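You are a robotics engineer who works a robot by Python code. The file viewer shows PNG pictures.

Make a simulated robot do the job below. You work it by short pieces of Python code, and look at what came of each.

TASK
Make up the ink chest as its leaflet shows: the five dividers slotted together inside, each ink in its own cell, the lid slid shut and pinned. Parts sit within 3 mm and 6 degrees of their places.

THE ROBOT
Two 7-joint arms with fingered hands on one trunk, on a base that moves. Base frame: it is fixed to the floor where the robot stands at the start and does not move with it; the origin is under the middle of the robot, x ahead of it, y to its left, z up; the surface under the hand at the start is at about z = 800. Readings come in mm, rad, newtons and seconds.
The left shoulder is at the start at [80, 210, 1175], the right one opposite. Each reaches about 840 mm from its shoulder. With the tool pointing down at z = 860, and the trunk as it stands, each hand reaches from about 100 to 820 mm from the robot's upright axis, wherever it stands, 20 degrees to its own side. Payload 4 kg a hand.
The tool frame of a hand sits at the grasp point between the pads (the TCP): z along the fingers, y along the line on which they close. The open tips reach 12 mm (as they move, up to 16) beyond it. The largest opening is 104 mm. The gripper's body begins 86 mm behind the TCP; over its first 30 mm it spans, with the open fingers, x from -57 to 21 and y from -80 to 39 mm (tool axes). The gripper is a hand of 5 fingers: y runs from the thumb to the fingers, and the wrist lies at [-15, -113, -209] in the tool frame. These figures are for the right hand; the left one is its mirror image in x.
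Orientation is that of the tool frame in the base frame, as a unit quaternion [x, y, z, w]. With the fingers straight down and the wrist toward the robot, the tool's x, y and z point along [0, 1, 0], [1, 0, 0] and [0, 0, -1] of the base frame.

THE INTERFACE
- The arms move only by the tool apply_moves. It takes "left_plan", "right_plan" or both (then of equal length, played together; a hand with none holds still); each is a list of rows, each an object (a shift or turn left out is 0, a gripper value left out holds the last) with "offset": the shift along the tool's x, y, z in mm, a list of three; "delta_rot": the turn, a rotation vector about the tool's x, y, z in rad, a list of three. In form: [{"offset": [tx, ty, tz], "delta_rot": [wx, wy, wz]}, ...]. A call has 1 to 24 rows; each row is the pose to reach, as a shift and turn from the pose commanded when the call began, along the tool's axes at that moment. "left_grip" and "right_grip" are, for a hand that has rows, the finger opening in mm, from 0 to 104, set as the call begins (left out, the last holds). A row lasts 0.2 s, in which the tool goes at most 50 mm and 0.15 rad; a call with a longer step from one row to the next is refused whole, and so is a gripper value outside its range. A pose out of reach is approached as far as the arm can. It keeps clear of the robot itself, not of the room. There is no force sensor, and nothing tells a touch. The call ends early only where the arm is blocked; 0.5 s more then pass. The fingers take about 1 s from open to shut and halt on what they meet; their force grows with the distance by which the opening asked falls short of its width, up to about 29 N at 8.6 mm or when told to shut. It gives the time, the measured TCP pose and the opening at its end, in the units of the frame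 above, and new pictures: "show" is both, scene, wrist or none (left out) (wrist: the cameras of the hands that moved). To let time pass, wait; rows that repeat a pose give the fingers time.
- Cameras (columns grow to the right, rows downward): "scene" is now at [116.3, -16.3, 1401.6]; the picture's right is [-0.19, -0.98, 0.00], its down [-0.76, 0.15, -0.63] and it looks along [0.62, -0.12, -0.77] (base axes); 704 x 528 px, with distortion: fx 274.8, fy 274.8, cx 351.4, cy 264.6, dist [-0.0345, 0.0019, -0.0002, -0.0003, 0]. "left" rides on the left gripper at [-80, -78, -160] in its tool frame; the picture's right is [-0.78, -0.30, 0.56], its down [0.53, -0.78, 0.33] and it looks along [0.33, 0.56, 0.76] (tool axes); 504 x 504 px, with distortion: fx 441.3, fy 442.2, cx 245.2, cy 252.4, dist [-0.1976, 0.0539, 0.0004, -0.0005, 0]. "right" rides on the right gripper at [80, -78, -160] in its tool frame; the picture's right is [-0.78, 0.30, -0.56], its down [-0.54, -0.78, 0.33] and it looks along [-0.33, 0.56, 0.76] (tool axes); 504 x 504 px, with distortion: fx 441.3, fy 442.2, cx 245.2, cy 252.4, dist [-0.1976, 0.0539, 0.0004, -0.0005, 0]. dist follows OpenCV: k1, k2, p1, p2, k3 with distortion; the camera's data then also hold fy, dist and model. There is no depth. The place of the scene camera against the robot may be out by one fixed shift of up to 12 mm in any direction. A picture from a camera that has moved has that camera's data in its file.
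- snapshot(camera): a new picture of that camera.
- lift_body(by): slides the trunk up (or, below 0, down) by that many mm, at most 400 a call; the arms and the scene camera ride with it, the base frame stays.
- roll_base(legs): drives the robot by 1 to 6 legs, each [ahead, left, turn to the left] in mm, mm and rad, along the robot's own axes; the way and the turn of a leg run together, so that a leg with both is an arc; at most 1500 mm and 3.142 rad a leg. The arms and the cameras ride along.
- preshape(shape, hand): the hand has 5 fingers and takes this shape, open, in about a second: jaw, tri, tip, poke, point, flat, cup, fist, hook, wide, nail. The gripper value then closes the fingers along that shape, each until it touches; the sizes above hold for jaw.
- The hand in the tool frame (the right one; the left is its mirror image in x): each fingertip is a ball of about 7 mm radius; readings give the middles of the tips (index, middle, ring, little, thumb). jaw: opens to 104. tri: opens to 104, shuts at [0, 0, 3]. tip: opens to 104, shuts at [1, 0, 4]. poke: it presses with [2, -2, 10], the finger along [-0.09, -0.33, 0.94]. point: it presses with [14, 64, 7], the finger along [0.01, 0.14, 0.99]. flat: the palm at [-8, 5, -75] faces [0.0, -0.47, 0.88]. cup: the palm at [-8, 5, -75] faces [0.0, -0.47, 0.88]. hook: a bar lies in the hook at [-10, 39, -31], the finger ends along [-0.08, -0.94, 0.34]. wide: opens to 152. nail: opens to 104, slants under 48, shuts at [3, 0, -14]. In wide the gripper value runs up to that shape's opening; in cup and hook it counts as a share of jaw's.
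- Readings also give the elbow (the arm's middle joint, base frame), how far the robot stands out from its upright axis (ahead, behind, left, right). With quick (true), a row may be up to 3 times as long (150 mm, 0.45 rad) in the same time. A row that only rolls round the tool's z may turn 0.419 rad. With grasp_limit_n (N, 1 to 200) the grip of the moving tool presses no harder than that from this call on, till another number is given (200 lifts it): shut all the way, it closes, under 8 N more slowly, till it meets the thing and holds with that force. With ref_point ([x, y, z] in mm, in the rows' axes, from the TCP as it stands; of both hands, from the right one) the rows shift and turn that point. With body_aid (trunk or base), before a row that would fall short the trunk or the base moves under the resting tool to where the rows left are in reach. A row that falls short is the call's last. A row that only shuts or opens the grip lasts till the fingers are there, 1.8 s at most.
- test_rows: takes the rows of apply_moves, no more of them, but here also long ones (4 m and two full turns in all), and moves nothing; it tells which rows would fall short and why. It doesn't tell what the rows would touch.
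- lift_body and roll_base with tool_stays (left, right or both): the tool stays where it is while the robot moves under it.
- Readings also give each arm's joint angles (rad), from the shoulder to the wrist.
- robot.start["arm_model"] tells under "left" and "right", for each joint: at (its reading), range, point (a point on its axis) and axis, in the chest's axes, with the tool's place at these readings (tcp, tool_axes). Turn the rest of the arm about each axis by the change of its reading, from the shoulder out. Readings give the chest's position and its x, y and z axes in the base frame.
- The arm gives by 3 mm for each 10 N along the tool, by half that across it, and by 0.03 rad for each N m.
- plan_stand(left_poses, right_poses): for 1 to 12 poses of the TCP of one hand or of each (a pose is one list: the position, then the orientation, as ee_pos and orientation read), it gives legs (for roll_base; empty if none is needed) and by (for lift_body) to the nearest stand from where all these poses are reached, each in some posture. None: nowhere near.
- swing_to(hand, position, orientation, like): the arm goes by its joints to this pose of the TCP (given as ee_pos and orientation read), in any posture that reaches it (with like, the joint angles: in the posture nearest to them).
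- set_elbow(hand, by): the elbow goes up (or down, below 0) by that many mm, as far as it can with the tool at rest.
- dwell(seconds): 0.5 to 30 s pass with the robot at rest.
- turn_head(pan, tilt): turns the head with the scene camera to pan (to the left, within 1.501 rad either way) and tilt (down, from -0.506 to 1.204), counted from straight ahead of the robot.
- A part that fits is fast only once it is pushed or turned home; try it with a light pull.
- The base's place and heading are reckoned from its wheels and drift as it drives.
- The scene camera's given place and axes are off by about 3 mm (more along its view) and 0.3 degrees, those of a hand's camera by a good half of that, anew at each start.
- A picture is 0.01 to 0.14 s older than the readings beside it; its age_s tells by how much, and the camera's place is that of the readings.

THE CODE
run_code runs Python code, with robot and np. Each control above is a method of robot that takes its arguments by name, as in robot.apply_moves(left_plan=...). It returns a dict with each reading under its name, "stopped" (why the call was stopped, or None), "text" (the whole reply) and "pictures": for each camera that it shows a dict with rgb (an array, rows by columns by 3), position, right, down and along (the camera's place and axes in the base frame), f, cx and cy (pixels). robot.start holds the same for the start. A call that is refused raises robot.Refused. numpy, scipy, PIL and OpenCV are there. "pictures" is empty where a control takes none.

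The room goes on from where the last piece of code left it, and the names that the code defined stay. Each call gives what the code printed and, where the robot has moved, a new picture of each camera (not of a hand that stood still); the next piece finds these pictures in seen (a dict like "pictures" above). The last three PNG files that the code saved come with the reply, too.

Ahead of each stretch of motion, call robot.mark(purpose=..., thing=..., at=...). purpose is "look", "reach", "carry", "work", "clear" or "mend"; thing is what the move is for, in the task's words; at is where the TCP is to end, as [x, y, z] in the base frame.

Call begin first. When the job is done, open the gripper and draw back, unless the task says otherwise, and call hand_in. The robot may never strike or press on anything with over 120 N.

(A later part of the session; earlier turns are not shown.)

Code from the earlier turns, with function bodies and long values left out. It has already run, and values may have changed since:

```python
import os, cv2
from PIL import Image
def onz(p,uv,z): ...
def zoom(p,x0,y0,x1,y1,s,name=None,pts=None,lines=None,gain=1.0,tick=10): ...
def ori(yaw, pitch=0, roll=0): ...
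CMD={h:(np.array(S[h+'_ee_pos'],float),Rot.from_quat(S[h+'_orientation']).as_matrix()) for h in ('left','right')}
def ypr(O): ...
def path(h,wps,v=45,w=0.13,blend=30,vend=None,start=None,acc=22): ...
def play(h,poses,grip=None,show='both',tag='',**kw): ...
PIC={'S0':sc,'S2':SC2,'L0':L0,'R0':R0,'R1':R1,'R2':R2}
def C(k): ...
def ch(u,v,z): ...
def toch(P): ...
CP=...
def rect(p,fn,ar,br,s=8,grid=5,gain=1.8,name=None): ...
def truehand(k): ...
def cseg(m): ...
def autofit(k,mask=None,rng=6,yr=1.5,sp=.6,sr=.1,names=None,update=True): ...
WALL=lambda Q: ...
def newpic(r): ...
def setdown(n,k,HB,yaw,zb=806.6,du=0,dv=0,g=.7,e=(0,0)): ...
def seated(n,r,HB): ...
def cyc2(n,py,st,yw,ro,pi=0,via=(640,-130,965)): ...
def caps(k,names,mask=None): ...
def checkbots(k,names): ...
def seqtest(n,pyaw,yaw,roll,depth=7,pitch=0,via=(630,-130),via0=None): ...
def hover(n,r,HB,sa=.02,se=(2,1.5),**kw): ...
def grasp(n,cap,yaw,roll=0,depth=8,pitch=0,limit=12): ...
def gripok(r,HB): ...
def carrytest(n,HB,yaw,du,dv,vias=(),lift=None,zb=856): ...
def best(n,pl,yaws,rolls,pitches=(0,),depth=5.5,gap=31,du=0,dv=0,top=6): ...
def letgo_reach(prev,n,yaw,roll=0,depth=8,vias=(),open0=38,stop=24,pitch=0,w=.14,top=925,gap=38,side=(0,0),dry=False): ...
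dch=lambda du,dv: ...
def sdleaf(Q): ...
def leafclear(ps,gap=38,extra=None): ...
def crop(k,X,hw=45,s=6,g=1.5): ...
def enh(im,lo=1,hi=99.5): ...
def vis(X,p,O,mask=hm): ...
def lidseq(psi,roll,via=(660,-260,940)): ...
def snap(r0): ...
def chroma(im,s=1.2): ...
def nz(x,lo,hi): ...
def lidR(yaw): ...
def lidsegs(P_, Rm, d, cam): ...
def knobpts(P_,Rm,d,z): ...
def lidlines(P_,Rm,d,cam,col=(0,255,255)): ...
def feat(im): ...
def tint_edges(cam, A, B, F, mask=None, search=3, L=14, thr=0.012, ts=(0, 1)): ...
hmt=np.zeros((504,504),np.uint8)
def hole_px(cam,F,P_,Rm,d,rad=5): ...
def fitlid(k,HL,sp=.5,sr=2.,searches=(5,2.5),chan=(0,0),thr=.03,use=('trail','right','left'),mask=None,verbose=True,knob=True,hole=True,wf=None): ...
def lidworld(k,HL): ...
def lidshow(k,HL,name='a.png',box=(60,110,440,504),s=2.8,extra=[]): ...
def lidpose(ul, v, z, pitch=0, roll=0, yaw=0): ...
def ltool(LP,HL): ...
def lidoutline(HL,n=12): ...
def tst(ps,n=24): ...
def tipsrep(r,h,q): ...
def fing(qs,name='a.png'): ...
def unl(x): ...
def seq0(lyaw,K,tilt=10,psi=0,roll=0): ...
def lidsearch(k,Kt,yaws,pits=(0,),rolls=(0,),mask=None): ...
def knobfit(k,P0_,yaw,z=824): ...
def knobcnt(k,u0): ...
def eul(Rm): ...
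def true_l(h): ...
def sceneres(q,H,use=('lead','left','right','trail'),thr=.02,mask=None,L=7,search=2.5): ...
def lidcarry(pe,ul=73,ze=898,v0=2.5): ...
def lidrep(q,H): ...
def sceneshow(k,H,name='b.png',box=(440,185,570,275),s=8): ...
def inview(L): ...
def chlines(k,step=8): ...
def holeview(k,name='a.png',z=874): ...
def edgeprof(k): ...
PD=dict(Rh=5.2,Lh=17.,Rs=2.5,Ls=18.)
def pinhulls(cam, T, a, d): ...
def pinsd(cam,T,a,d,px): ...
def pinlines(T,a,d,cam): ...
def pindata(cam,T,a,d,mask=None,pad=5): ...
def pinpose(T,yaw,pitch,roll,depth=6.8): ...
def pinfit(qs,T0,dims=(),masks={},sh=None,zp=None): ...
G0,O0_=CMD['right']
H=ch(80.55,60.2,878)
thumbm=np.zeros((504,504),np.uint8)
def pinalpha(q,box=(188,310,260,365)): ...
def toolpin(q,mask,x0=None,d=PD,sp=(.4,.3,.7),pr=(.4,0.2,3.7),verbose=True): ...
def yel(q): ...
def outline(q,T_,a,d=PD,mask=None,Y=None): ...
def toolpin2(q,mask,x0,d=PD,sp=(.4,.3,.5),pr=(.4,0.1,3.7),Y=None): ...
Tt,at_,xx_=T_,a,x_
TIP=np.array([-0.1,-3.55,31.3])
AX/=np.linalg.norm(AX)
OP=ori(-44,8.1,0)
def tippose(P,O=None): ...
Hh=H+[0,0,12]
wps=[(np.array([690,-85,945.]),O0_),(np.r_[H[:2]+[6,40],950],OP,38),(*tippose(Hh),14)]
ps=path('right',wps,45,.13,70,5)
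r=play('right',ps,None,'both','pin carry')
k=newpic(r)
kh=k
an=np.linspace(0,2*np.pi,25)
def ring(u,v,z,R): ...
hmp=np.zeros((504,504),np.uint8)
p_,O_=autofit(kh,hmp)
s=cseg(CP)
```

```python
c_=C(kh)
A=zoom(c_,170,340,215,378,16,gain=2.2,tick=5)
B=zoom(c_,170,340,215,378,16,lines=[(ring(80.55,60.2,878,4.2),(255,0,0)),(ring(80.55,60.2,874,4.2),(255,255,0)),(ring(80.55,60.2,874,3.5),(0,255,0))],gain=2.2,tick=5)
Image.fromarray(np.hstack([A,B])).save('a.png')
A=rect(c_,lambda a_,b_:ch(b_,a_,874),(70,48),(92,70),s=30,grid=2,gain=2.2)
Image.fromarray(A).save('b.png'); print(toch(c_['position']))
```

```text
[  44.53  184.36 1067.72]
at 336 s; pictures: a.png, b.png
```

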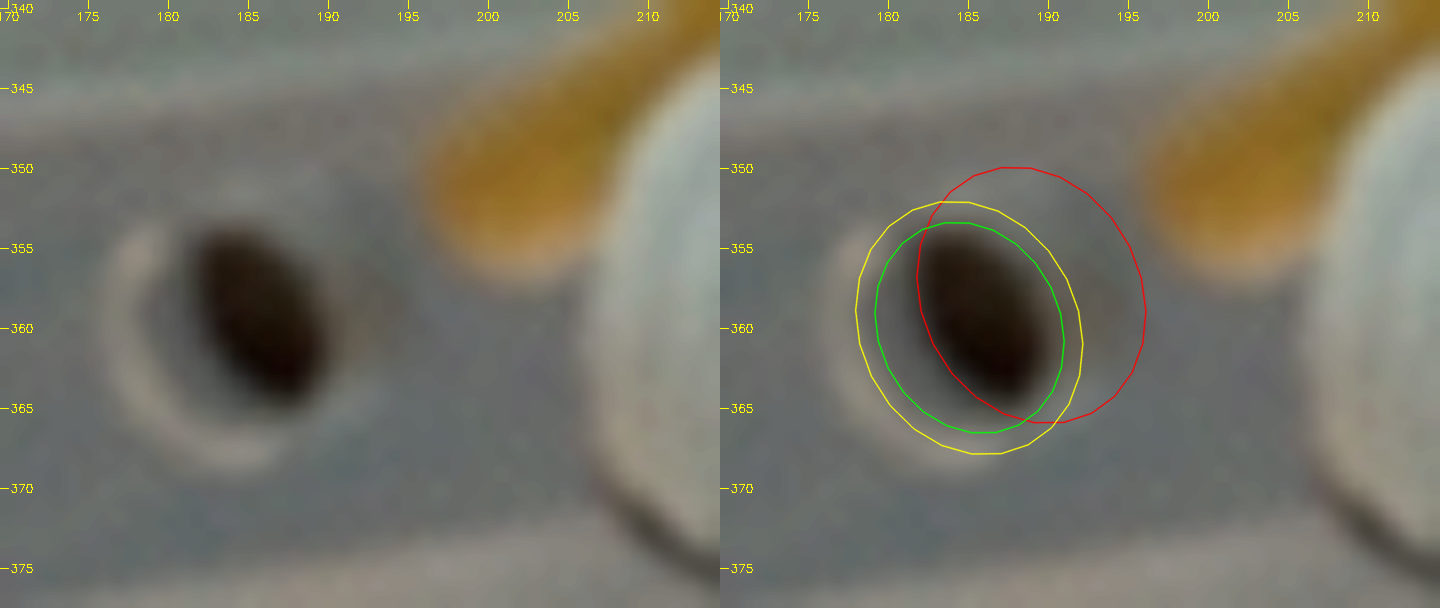

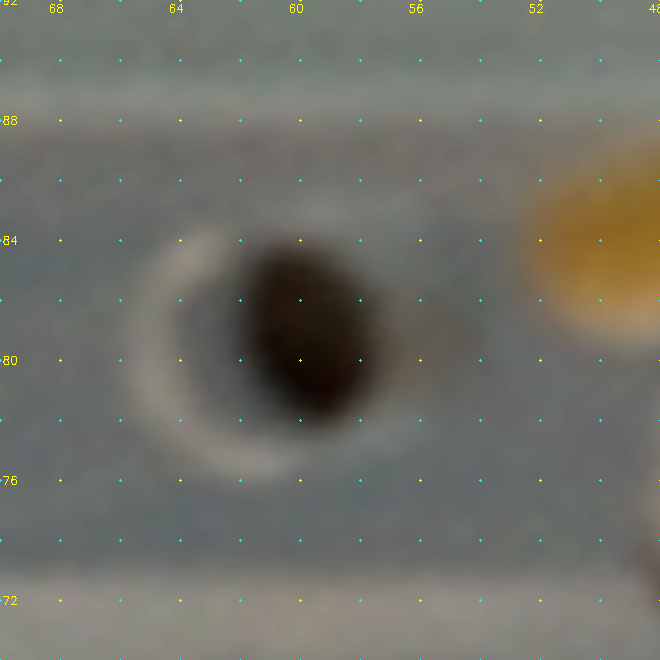

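```python
pc,Oc=CMD['right']
tgt=pc+np.r_[dch(.3,.35)[:2],-10.5]
ps=[(pc+(tgt-pc)*f,Oc) for f in (.45,.82,1)]
robot.mark(purpose='carry',thing='pin',at=[float(x) for x in tgt-[0,0,19.5]])
r=play('right',ps,None,'both','pin lower'); k=newpic(r); k2=k
p_,O_=autofit(k2,hmp,rng=3,yr=.5,update=False); print(p_,ypr(O_),'tip',toch(p_+O_@TIP))
c_=C(k2)
A=zoom(c_,178,332,223,370,16,gain=2.2,tick=5)
B=zoom(c_,178,332,223,370,16,lines=[(ring(80.65,60.8,878,4.4),(255,0,0)),(ring(80.65,60.8,874,4.4),(255,255,0)),(ring(80.65,60.8,874,3.45),(0,255,0))]+pinlines(p_+O_@(TIP-35*AX),O_@AX,PD,c_),gain=2.2,tick=5)
Image.fromarray(np.hstack([A,B])).save('a.png')
A=rect(c_,lambda a_,b_:ch(b_,a_,874),(70,48),(92,70),s=30,grid=2,gain=2.2)
Image.fromarray(A).save('b.png')
```

```text
t=337.4 right pos [ 567.  -394.   910.7] ypr [-43.95   8.24  -0.26] err [ 0.22 -0.08 -0.29] gap 7.2 stopped None
R101 score 7.5 (next 5.5) n 128 med|e| 0.46 dp [-0.42  0.3   0.46  0.02 -0.12  0.09] chest moved [-0.83 -0.86  0.02]
[ 567.24 -393.69  909.77] [-43.93   8.22  -0.12] tip [ 80.17  59.27 878.28]
at 337 s; pictures: scene, right, a.png, b.png
```

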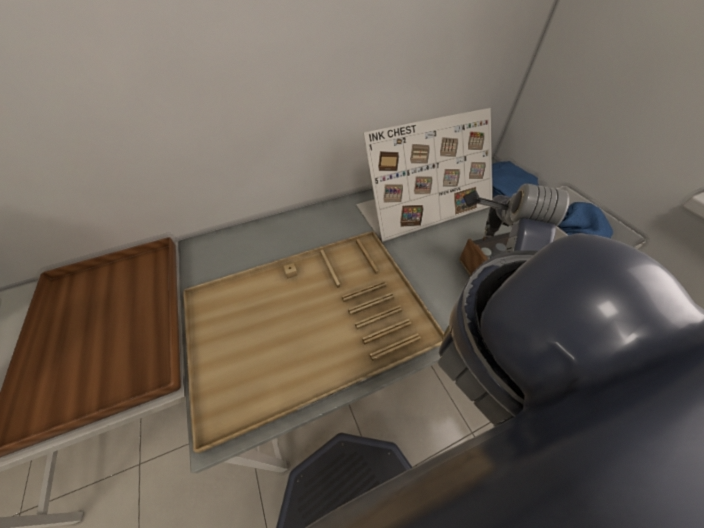

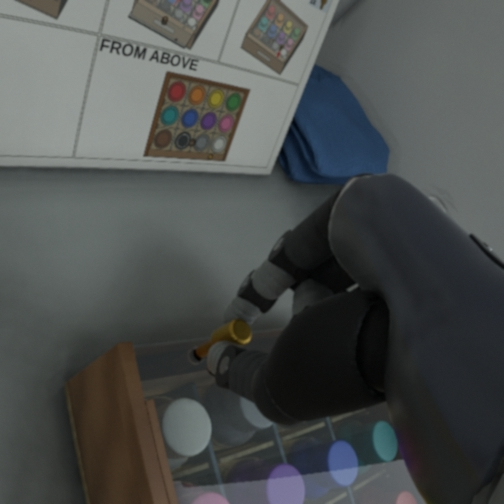

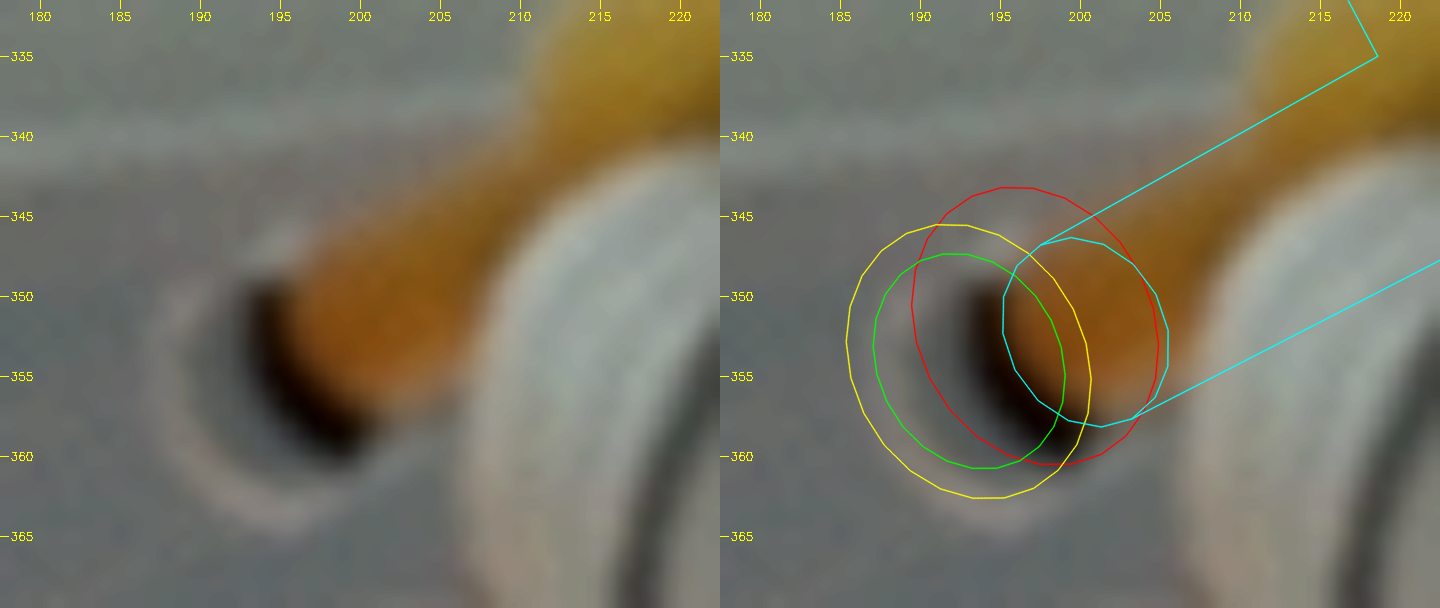

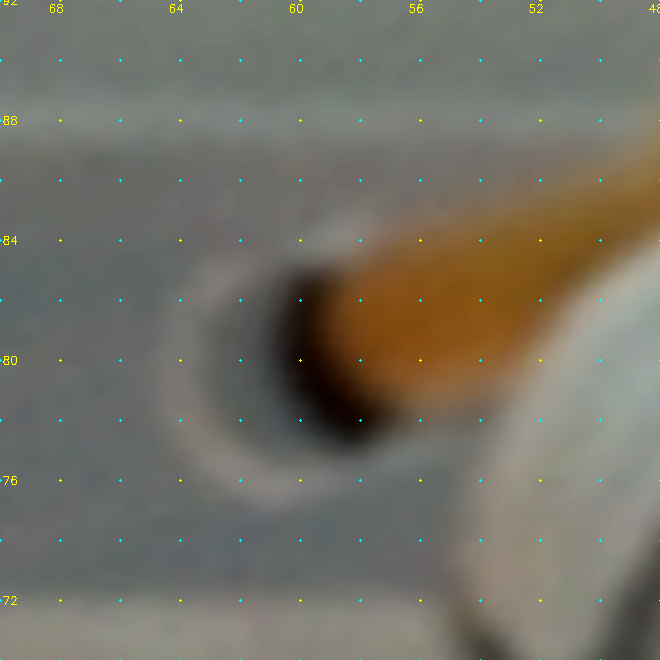

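```python
pc,Oc=CMD['right']
d0=np.r_[dch(-.1,.3)[:2],0]
ps=[(pc+d0+[0,0,-z],Oc) for z in (2.5,5,7.5)]
robot.mark(purpose='work',thing='pin',at=[float(x) for x in pc+d0-[0,0,20]])
r=play('right',ps,None,'both','pin in 1'); k=newpic(r); k3=k
p_,O_=autofit(k3,hmp,rng=3,yr=.5,update=True); print(p_,ypr(O_),'tip',toch(p_+O_@TIP)); print(r['right_fingertips'])
A=[zoom(PIC[q],182,312,258,372,9,gain=2.0) for q in (k2,k3)]
Image.fromarray(np.hstack(A)).save('a.png')
```

```text
t=338.3 right pos [ 568.6 -393.6  904. ] ypr [-43.97   8.27   0.1 ] err [1.87 0.01 0.51] gap 5.5 stopped None
R102 score 7.4 (next 6.1) n 129 med|e| 0.46 dp [-0.56  0.42  0.64 -0.02 -0.16  0.09] chest moved [ 0.23  0.16 -0.05]
[ 568.79 -393.15  902.69] [-44.03   8.14   0.33] tip [ 81.47  60.12 871.21]
[[1.6, 11.2, 4.9], [-7.8, -1.8, -58.3], [-24.7, -5.2, -66.0], [-37.5, -5.8, -70.6], [1.1, -10.6, 3.0]]
at 338 s; pictures: scene, right, a.png
```

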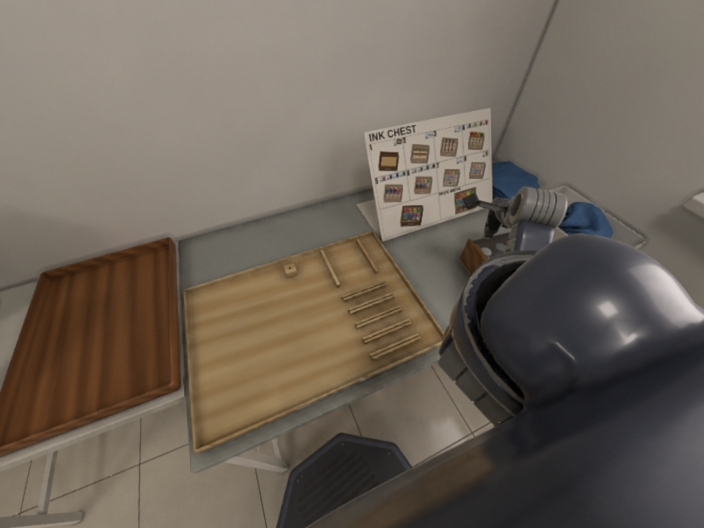

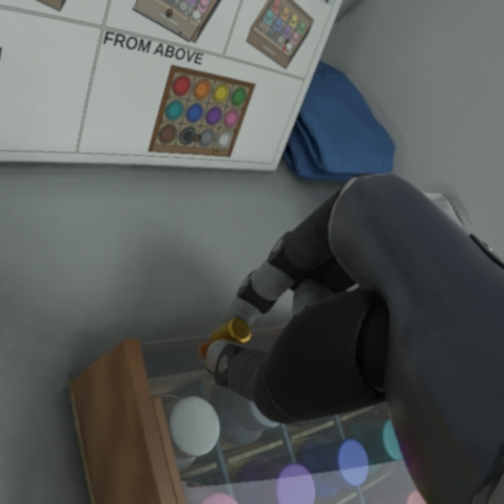

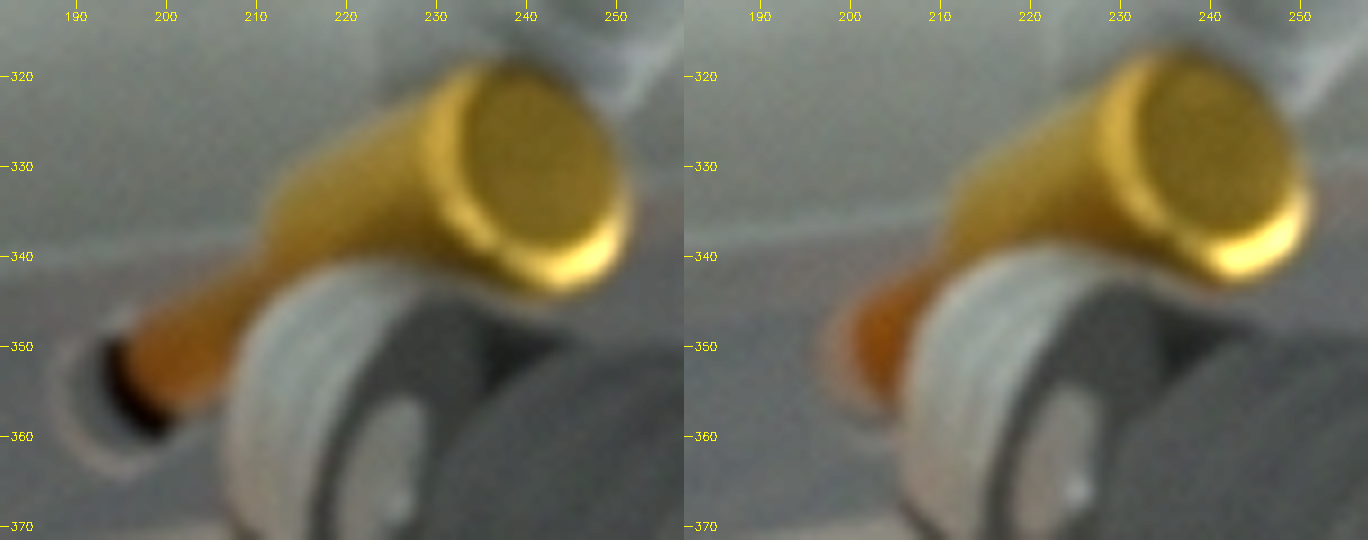

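```python
thumbm3=np.roll(thumbm,(-2,-2),(0,1))
lidm=np.zeros((504,504),np.uint8); lidm[335:370,185:206]=1
for q,m,pr in ((k2,thumbm|lidm,(.4,.1,3.7)),(k3,thumbm3|lidm,(1.1,.4,3.7))):
    T_,a,x_,P=toolpin2(q,m,xx_,pr=pr); p_,O_=truehand(q)
    print('  chest frame: top',toch(p_+O_@T_).round(2),'tip',toch(p_+O_@(T_+35*a)).round(2))
c_=C(k3)
A=zoom(c_,188,325,228,365,17,gain=2.2,tick=5)
B=zoom(c_,188,325,228,365,17,lines=[(ring(80.65,60.8,878,4.4),(255,0,0)),(ring(80.65,60.8,874,4.4),(255,255,0)),(ring(80.65,60.8,874,3.45),(0,255,0))]+pinlines(p_+O_@T_,O_@a,PD,c_),gain=2.2,tick=5)
Image.fromarray(np.hstack([A,B])).save('a.png')
A=[zoom(PIC[q],200,270,290,400,7,gain=2.0) for q in (k2,k3)]
Image.fromarray(np.hstack(A)).save('b.png')
print(r['text'])
```

```text
R101 top [-0.02  1.3  -3.31] axis [  3.3 -16.2  98.6] tip [ 1.13 -4.39 31.21] grip [0.2  0.19 3.4 ] fat 0.31 rms 0.61 tip px [197.8 352.6] top px [242. 330.]
  chest frame: top [ 79.87  59.35 913.23] tip [ 79.93  60.62 878.25]
R102 top [ 0.67  1.69 -3.43] axis [  0.4 -17.8  98.4] tip [ 0.8  -4.53 31.01] grip [0.7  0.48 3.26] fat 0.30 rms 0.61 tip px [198.5 353.1] top px [241.2 328.4]
  chest frame: top [ 82.02  60.44 906.33] tip [ 81.16  61.45 871.36]
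time: 338.3
left_ee_pos: [455.8, 577.2, 1141.1]
left_orientation: [0.573, 0.82, 0.0, -0.001]
left_finger_gap: 103.8
left_shape: jaw
left_fingertips: [[-5.8, 57.9, 2.8], [11.3, 60.0, 4.0], [27.5, 59.6, 0.7], [43.2, 57.3, -18.5], [0.1, -58.2, 2.1]]
left_joint angles: [1.55, 1.646, -0.782, 2.028, 1.588, -1.737, 0.653]
left_elbow: [135.6, 684.4, 1177.2]
right_ee_pos: [568.6, -393.6, 904.0]
right_orientation: [0.918, 0.39, 0.029, 0.066]
right_finger_gap: 5.5
right_shape: tip
right_fingertips: [[1.6, 11.2, 4.9], [-7.8, -1.8, -58.3], [-24.7, -5.2, -66.0], [-37.5, -5.8, -70.6], [1.1, -10.6, 3.0]]
right_joint angles: [1.567, 0.503, -0.496, 1.789, 0.295, -1.429, 0.002]
right_elbow: [284.6, -153.0, 896.1]
right joints allow a turn about the tool's z of: [3.491, -3.316]
trunk travel left (down, up): [-546.0, 294.0]
robot x, y, heading: [156.0, 171.9, 0.177]
stands out: [443.0, 270.0, 574.0, 672.0]
chest position: [157.2, 167.9, 1170.4]
chest axes: [[0.984, 0.178, -0.0012], [-0.178, 0.984, 0.0001], [0.0012, 0.0002, 1.0]]
head pan, tilt: [-0.621, 0.881]
at 338 s; pictures: a.png, b.png
```

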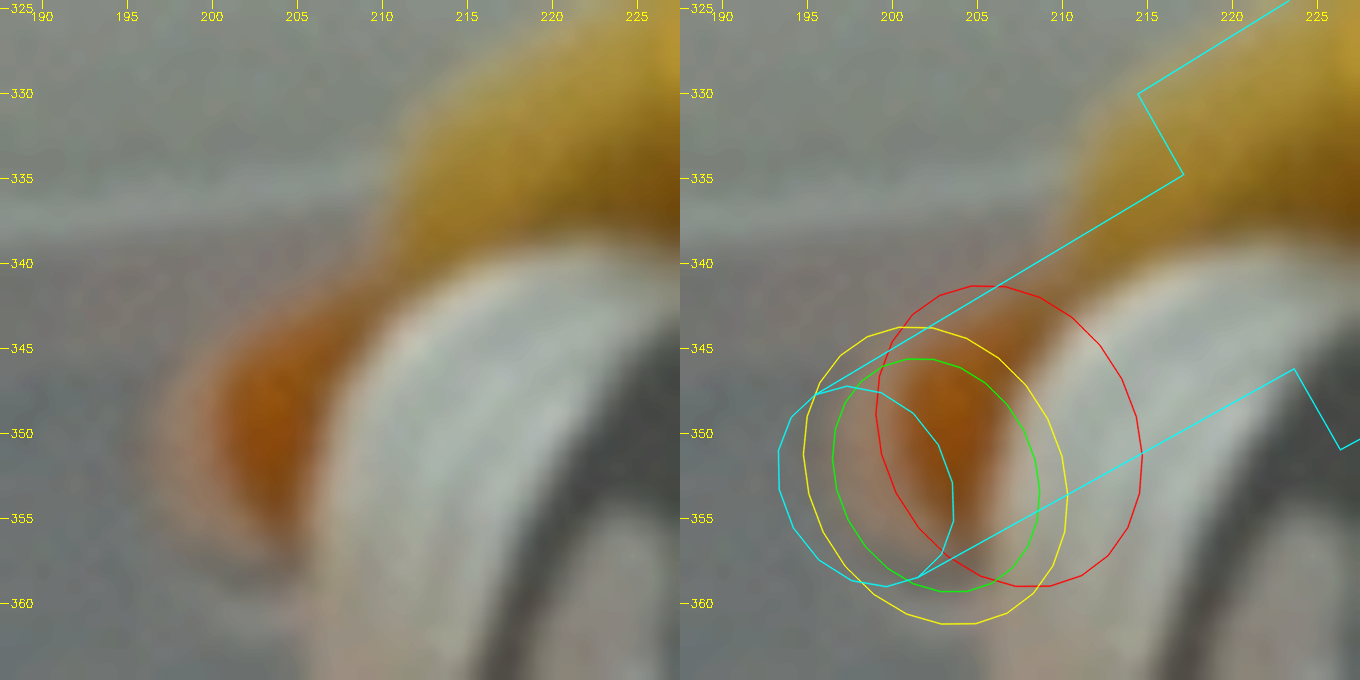

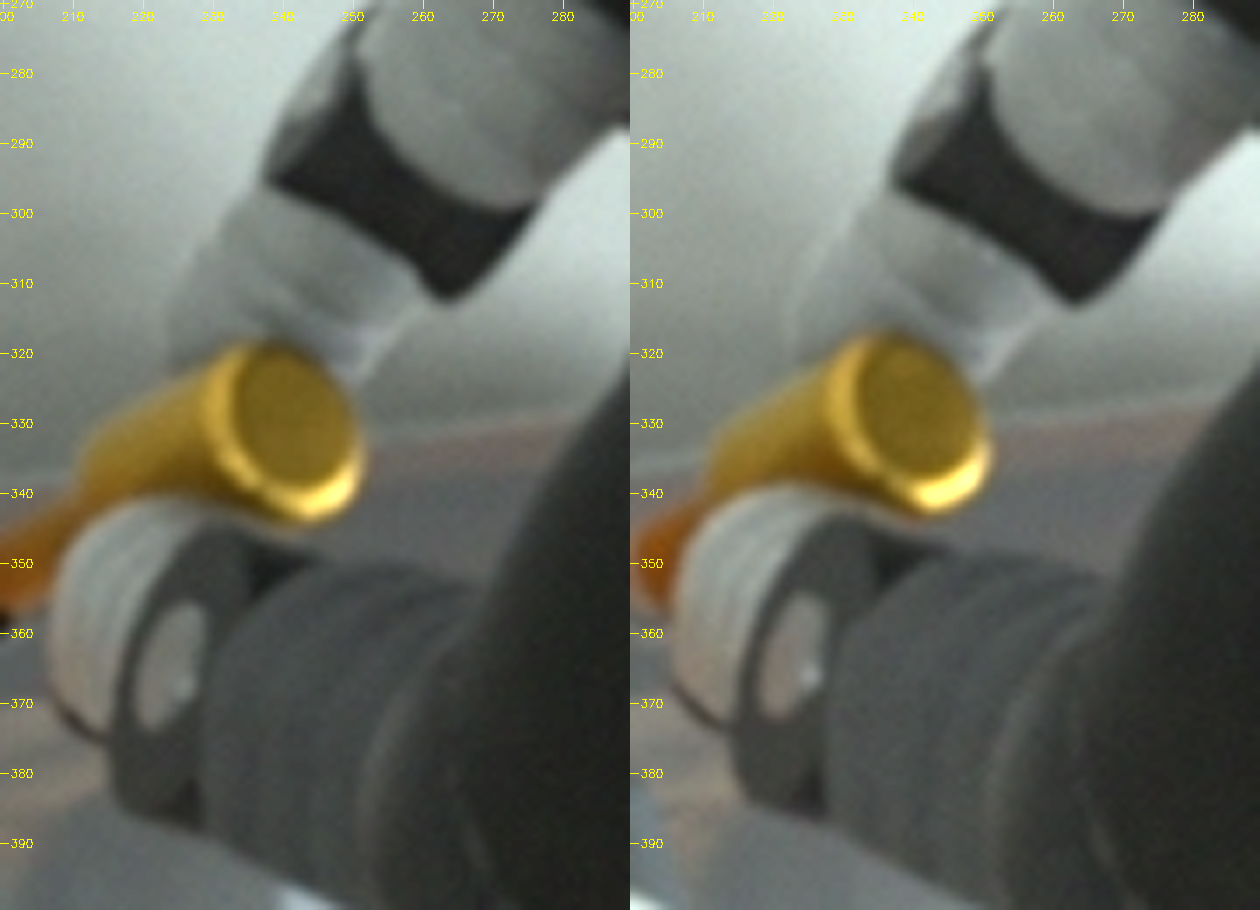

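```python
pc,Oc=CMD['right']
d0=np.r_[dch(-1.1,.2)[:2],0]
ps=[(pc+d0*f+[0,0,-z],Oc) for f,z in ((.8,1.5),(1,4),(1,6.5))]
r=play('right',ps,None,'both','pin in 2'); k=newpic(r); k4=k
p_,O_=autofit(k4,hmp,rng=3,yr=.5,update=True); print(p_,ypr(O_),'tip',toch(p_+O_@TIP)); print(r['right_fingertips'])
T_,a,x_,P=toolpin2(k4,thumbm3|lidm,xx_,pr=(1.1,.4,3.7)); print('  chest frame: top',toch(p_+O_@T_).round(2),'tip',toch(p_+O_@(T_+35*a)).round(2))
A=[zoom(PIC[q],182,312,258,372,9,gain=2.0) for q in (k3,k4)]
Image.fromarray(np.hstack(A)).save('a.png')
```

```text
t=339.4 right pos [ 566.5 -395.2  898. ] ypr [-43.87   8.16   0.14] err [ 0.83 -1.96  1.01] gap 5.5 stopped None
R103 score 7.0 (next 5.1) n 127 med|e| 0.41 dp [-0.74  0.54  0.83  0.01 -0.16  0.11] chest moved [-1.25 -1.61  0.02]
[ 566.77 -394.75  896.41] [-43.95   8.07   0.26] tip [ 80.67  59.98 864.92]
[[1.6, 11.2, 4.9], [-7.8, -1.8, -58.3], [-24.7, -5.2, -66.0], [-37.5, -5.8, -70.6], [1.1, -10.6, 3.0]]
R103 top [ 0.5   1.79 -3.45] axis [  3.  -18.8  98.2] tip [ 1.55 -4.79 30.91] grip [0.71 0.51 3.23] fat 0.21 rms 0.70 tip px [197.1 352.8] top px [241.6 328.4]
  chest frame: top [ 81.26  60.1  900.08] tip [ 80.58  62.07 865.14]
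at 339 s; pictures: scene, right, a.png
```

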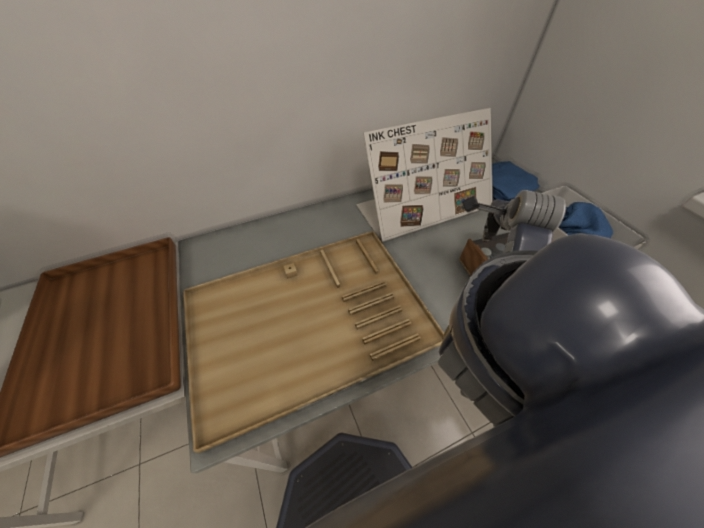

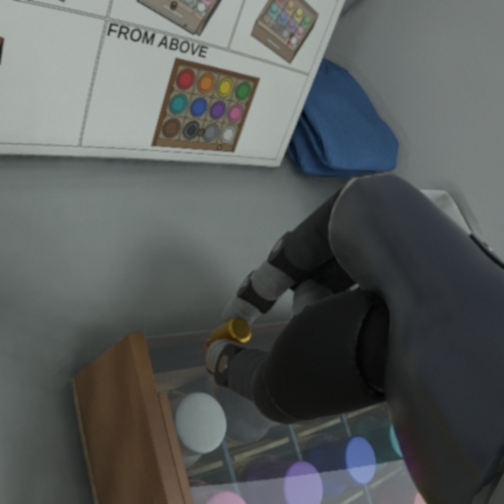

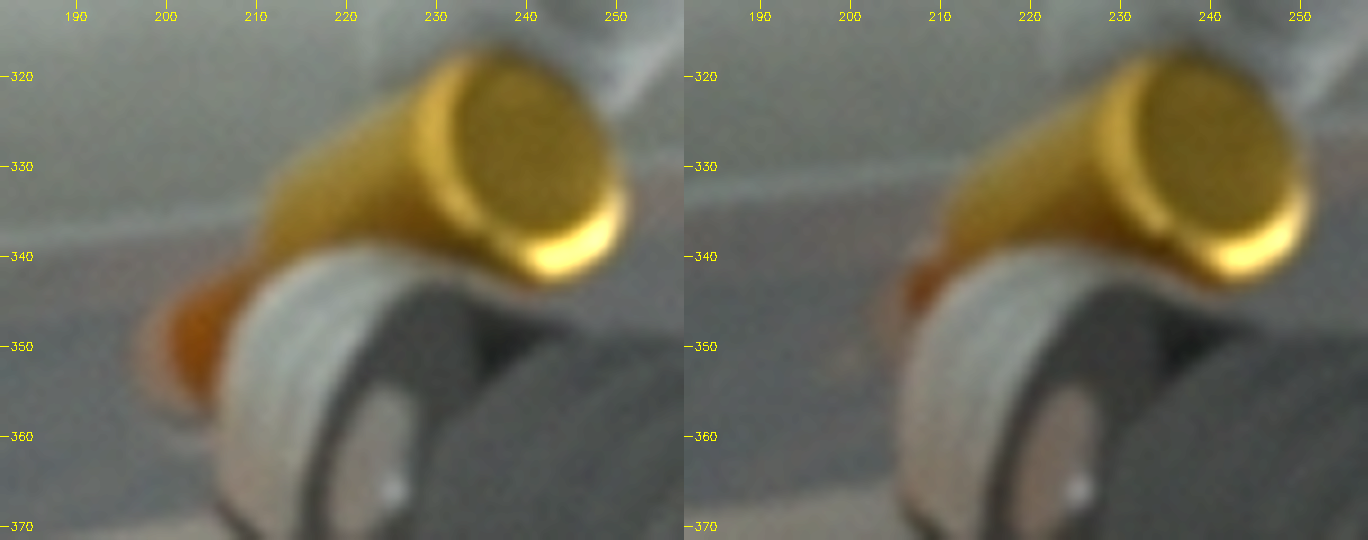

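```python
pc,Oc=CMD['right']
d0=np.r_[dch(-.3,.3)[:2],0]
ps=[(pc+d0*f+[0,0,-z],Oc) for f,z in ((.6,3),(1,6),(1,8.6))]
robot.mark(purpose='work',thing='pin',at=[float(x) for x in ps[-1][0]])
r=play('right',ps,None,'both','pin in 3'); k=newpic(r); k5=k
p_,O_=autofit(k5,hmp,rng=3,yr=.5,update=True); print(p_,ypr(O_),'tip',toch(p_+O_@TIP)); print(r['right_fingertips'])
T_,a,x_,P=toolpin2(k5,thumbm3|lidm,xx_,pr=(1.1,.4,3.7)); print('  chest frame: top',toch(p_+O_@T_).round(2),'tip',toch(p_+O_@(T_+35*a)).round(2))
A=[zoom(PIC[q],182,312,258,372,9,gain=2.0) for q in (k4,k5)]
Image.fromarray(np.hstack(A)).save('a.png')
```

```text
t=340.3 right pos [ 566.  -394.   893.7] ypr [-43.98   8.42   0.16] err [ 0.58 -1.1   5.31] gap 7.9 stopped None
R104 score 7.1 (next 5.9) n 119 med|e| 0.46 dp [-0.28  0.21  0.31  0.11  0.11  0.03] chest moved [-0.08 -0.25 -0.5 ]
[ 566.22 -394.33  893.54] [-43.98   8.49   0.05] tip [ 79.69  61.04 862.06]
[[1.6, 11.2, 4.9], [-7.8, -1.8, -58.3], [-24.7, -5.2, -66.0], [-37.5, -5.8, -70.6], [1.3, -10.3, 2.8]]
R104 top [ 0.72  2.22 -3.56] axis [  1.7 -22.7  97.4] tip [ 1.34 -5.74 30.52] grip [0.84 0.67 3.06] fat 0.46 rms 0.88 tip px [197.2 354.6] top px [241.6 327.2]
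  chest frame: top [ 80.6   61.37 897.39] tip [ 78.63  63.52 862.51]
at 340 s; pictures: scene, right, a.png
```

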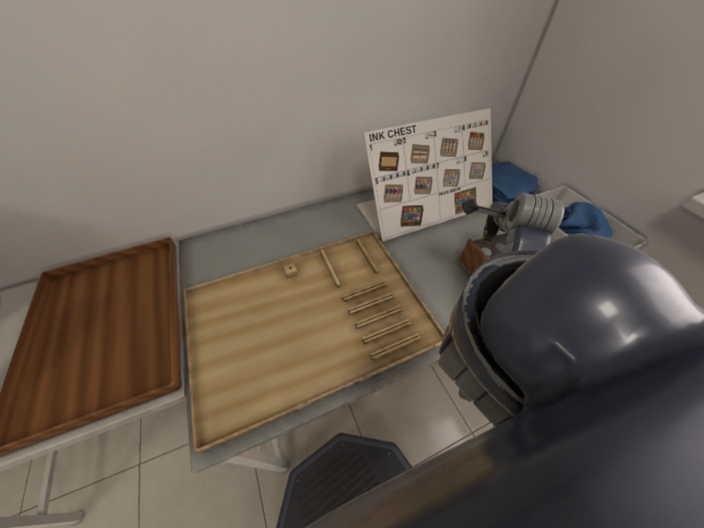

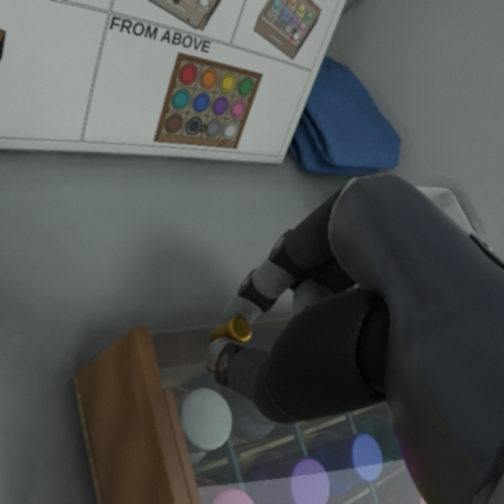

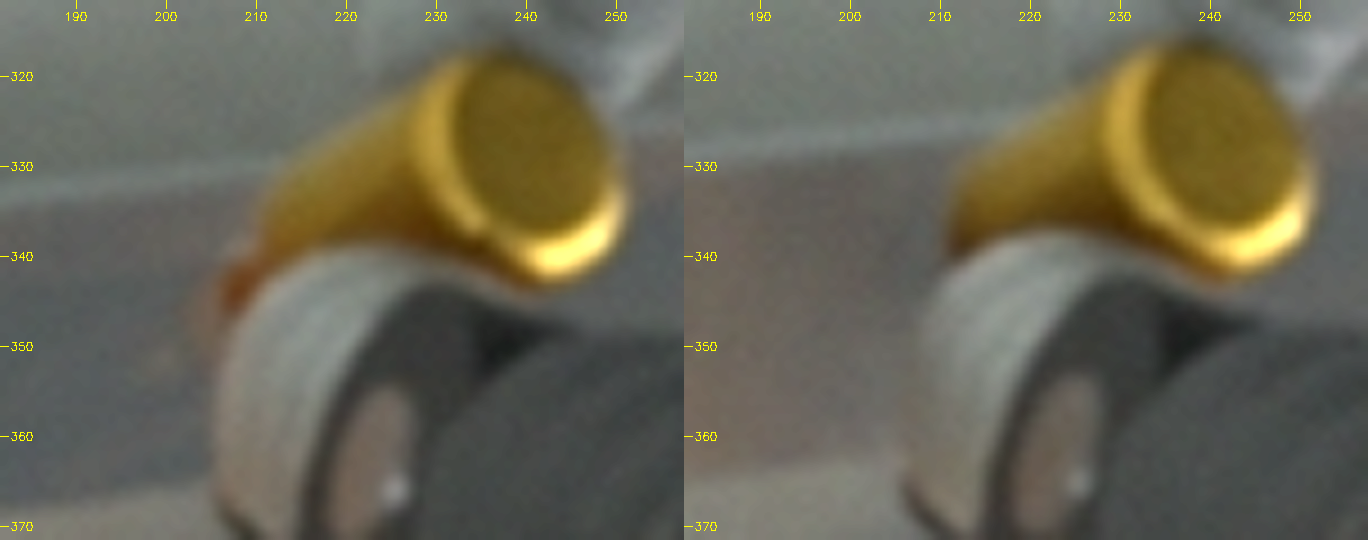

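```python
A=[zoom(PIC[q],194,324,228,358,14,gain=2.2,tick=5) for q in (k3,k4,k5)]
B=[]
for q in (k3,k4,k5):
    im=cv2.GaussianBlur(PIC[q]['rgb'].astype(np.float32),(0,0),.6); c=(im[...,0]-im[...,2])/(im.sum(2)/3+5)
    B.append(zoom(np.dstack([np.clip((c+.1)/.6,0,1)*255]*3).astype(np.uint8),194,324,228,358,14,tick=5))
Image.fromarray(np.vstack([np.hstack(A),np.hstack(B)])).save('a.png')
Image.fromarray(np.hstack([zoom(C(q),60,300,260,504,3.5,gain=1.7,tick=20,lines=[np.array(v) for v in cseg(CP).values()] if q==k5 else None) for q in (k4,k5)])).save('b.png')
print(r['right_joint angles'],r['right_elbow'])
```

```text
[1.574, 0.471, -0.494, 1.778, 0.286, -1.393, -0.017] [284.5, -144.0, 895.0]
at 340 s; pictures: a.png, b.png
```

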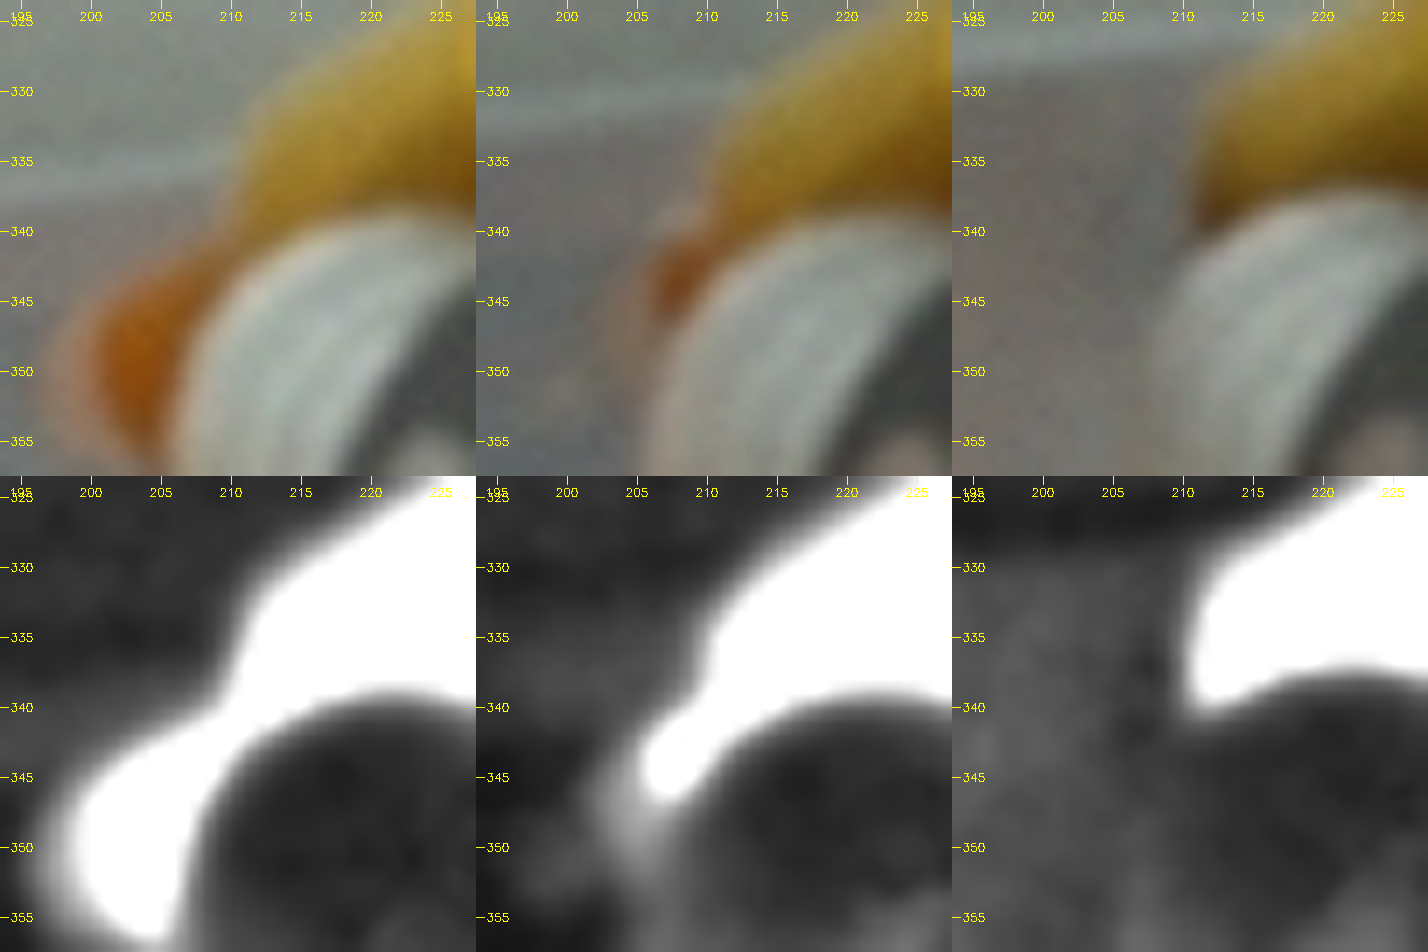

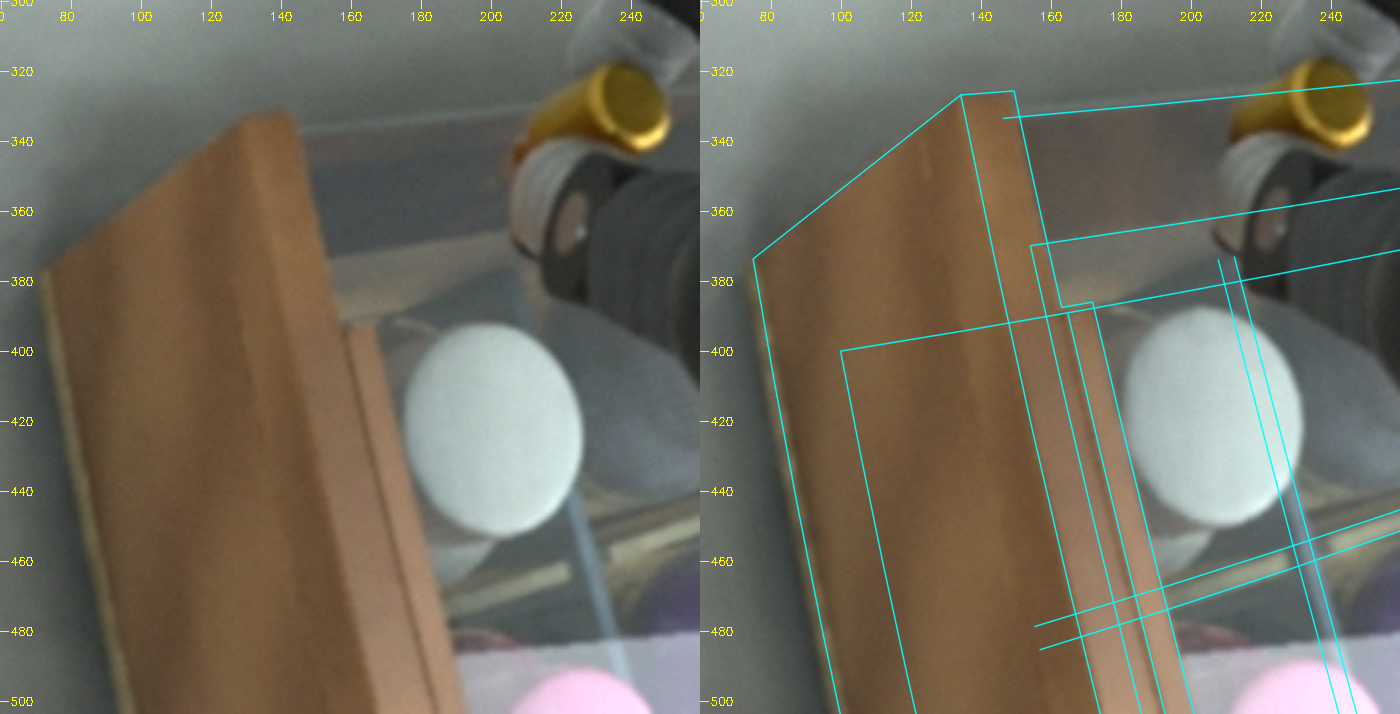

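```python
ims=[PIC[k5]['rgb'].astype(np.float32)]
for i in range(5): ims.append(robot.snapshot(camera='right')['pictures']['right']['rgb'].astype(np.float32))
av=np.mean(ims,0)
A=[zoom(x,190,295,270,395,8.5,gain=2.0,tick=10) for x in (PIC[k4]['rgb'],av)]
Image.fromarray(np.hstack(A)).save('a.png')
A=[zoom(x,120,300,420,504,2.4,gain=2.0,tick=20) for x in (PIC[k4]['rgb'],av)]
Image.fromarray(np.hstack(A)).save('b.png')
print([np.round(i[340:360,170:195].mean((0,1)),1) for i in ims])
```

```text
[array([54.6, 50.2, 45.4], dtype=float32), array([54.4, 50.1, 45.2], dtype=float32), array([50.1, 46. , 41.5], dtype=float32), array([53.5, 49.2, 44.4], dtype=float32), array([54.9, 50.5, 45.7], dtype=float32), array([52.7, 48.5, 43.7], dtype=float32)]
at 340 s; pictures: a.png, b.png
```

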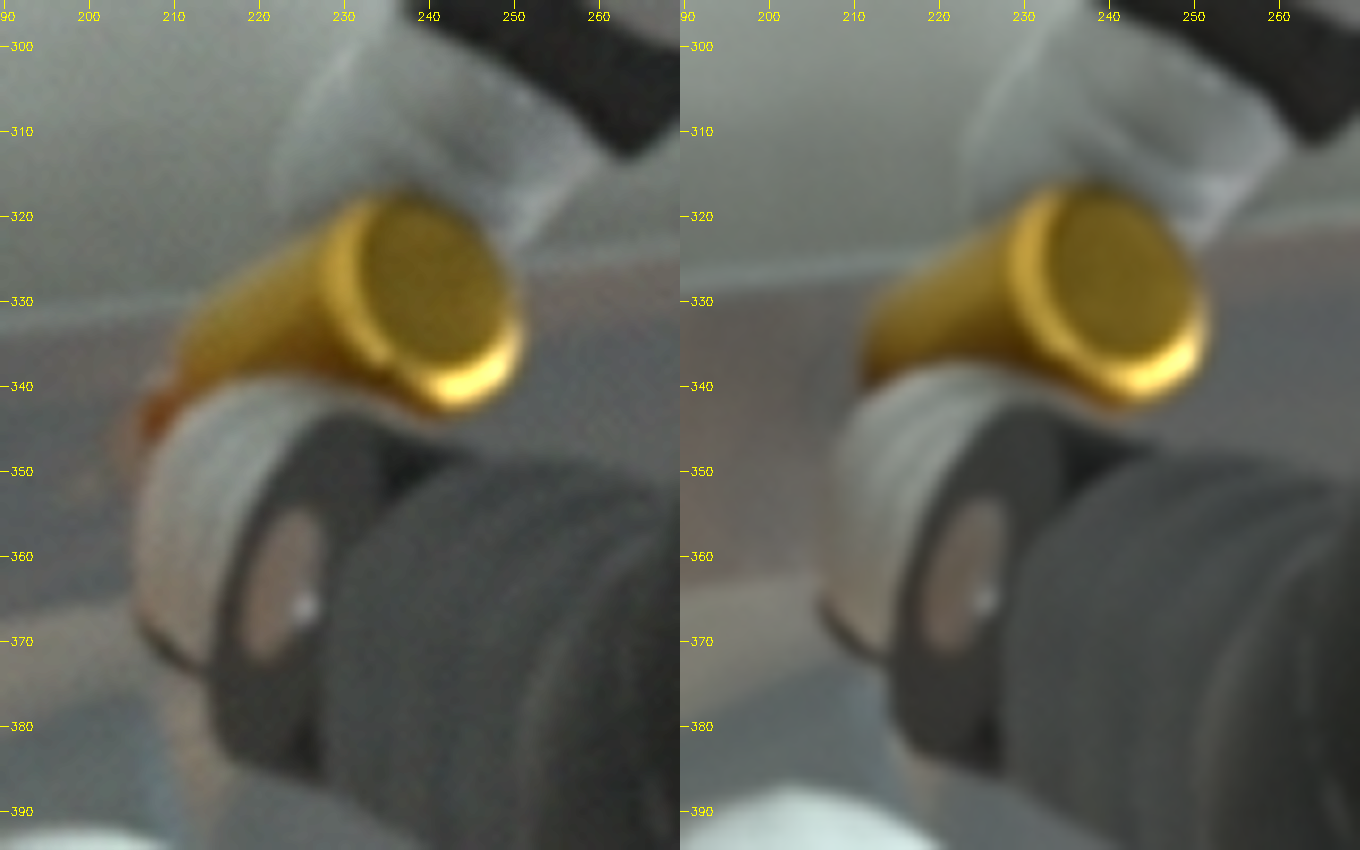

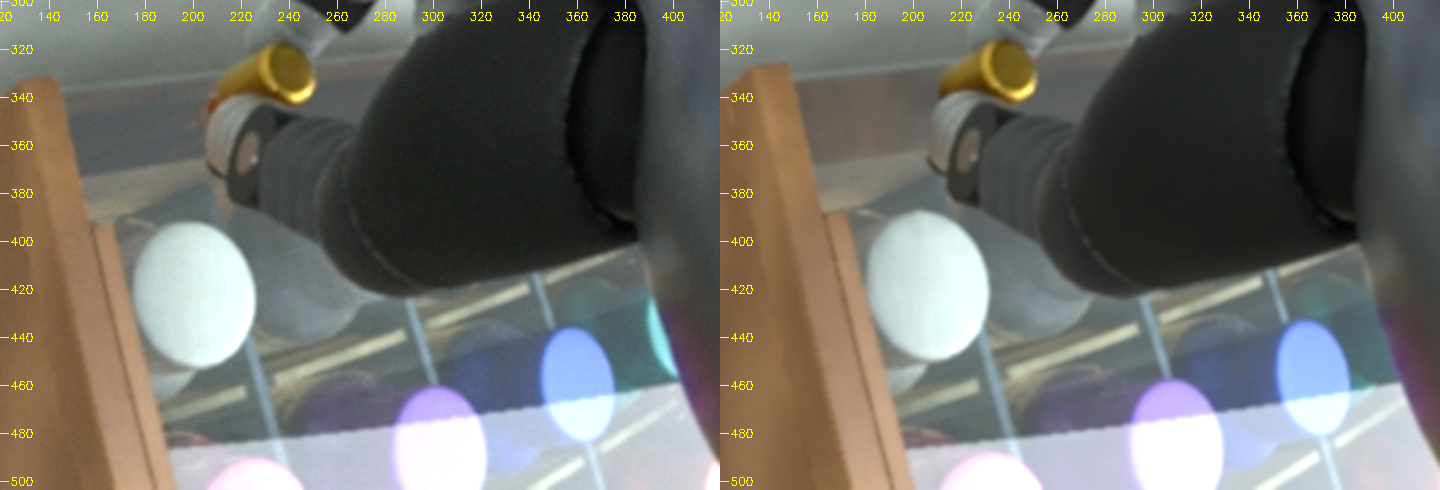

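```python
pc,Oc=CMD['right']; Phome=pc.copy()
ps=[(pc+[0,0,z],Oc) for z in (4,7.3)]
robot.mark(purpose='work',thing='pin',at=[float(x) for x in ps[-1][0]])
r=play('right',ps,None,'both','pin pull'); k=newpic(r); k6=k
p_,O_=autofit(k6,hmp,rng=3,yr=.5,update=False); print(p_,ypr(O_)); print(r['right_fingertips'])
A=[zoom(PIC[q],182,312,258,372,6.2,gain=2.0) for q in (k4,k5,k6)]
B=[zoom(PIC[q],110,312,186,372,6.2,gain=2.0) for q in (k4,k5,k6)]
Image.fromarray(np.vstack([np.hstack(A),np.hstack(B)])).save('a.png')
```

```text
t=341.1 right pos [ 566.8 -393.9  896.4] ypr [-43.98   8.06   0.19] err [ 1.38 -1.    0.71] gap 7.8 stopped None
R105 score 7.2 (next 5.6) n 123 med|e| 0.48 dp [-0.76  0.58  0.88  0.01 -0.15  0.11] chest moved [1.65 1.22 0.41]
[ 567.07 -393.5   894.79] [-44.04   8.04   0.35]
[[1.6, 11.2, 4.9], [-7.8, -1.8, -58.3], [-24.7, -5.2, -66.0], [-37.5, -5.8, -70.6], [1.3, -10.3, 2.8]]
at 341 s; pictures: scene, right, a.png
```

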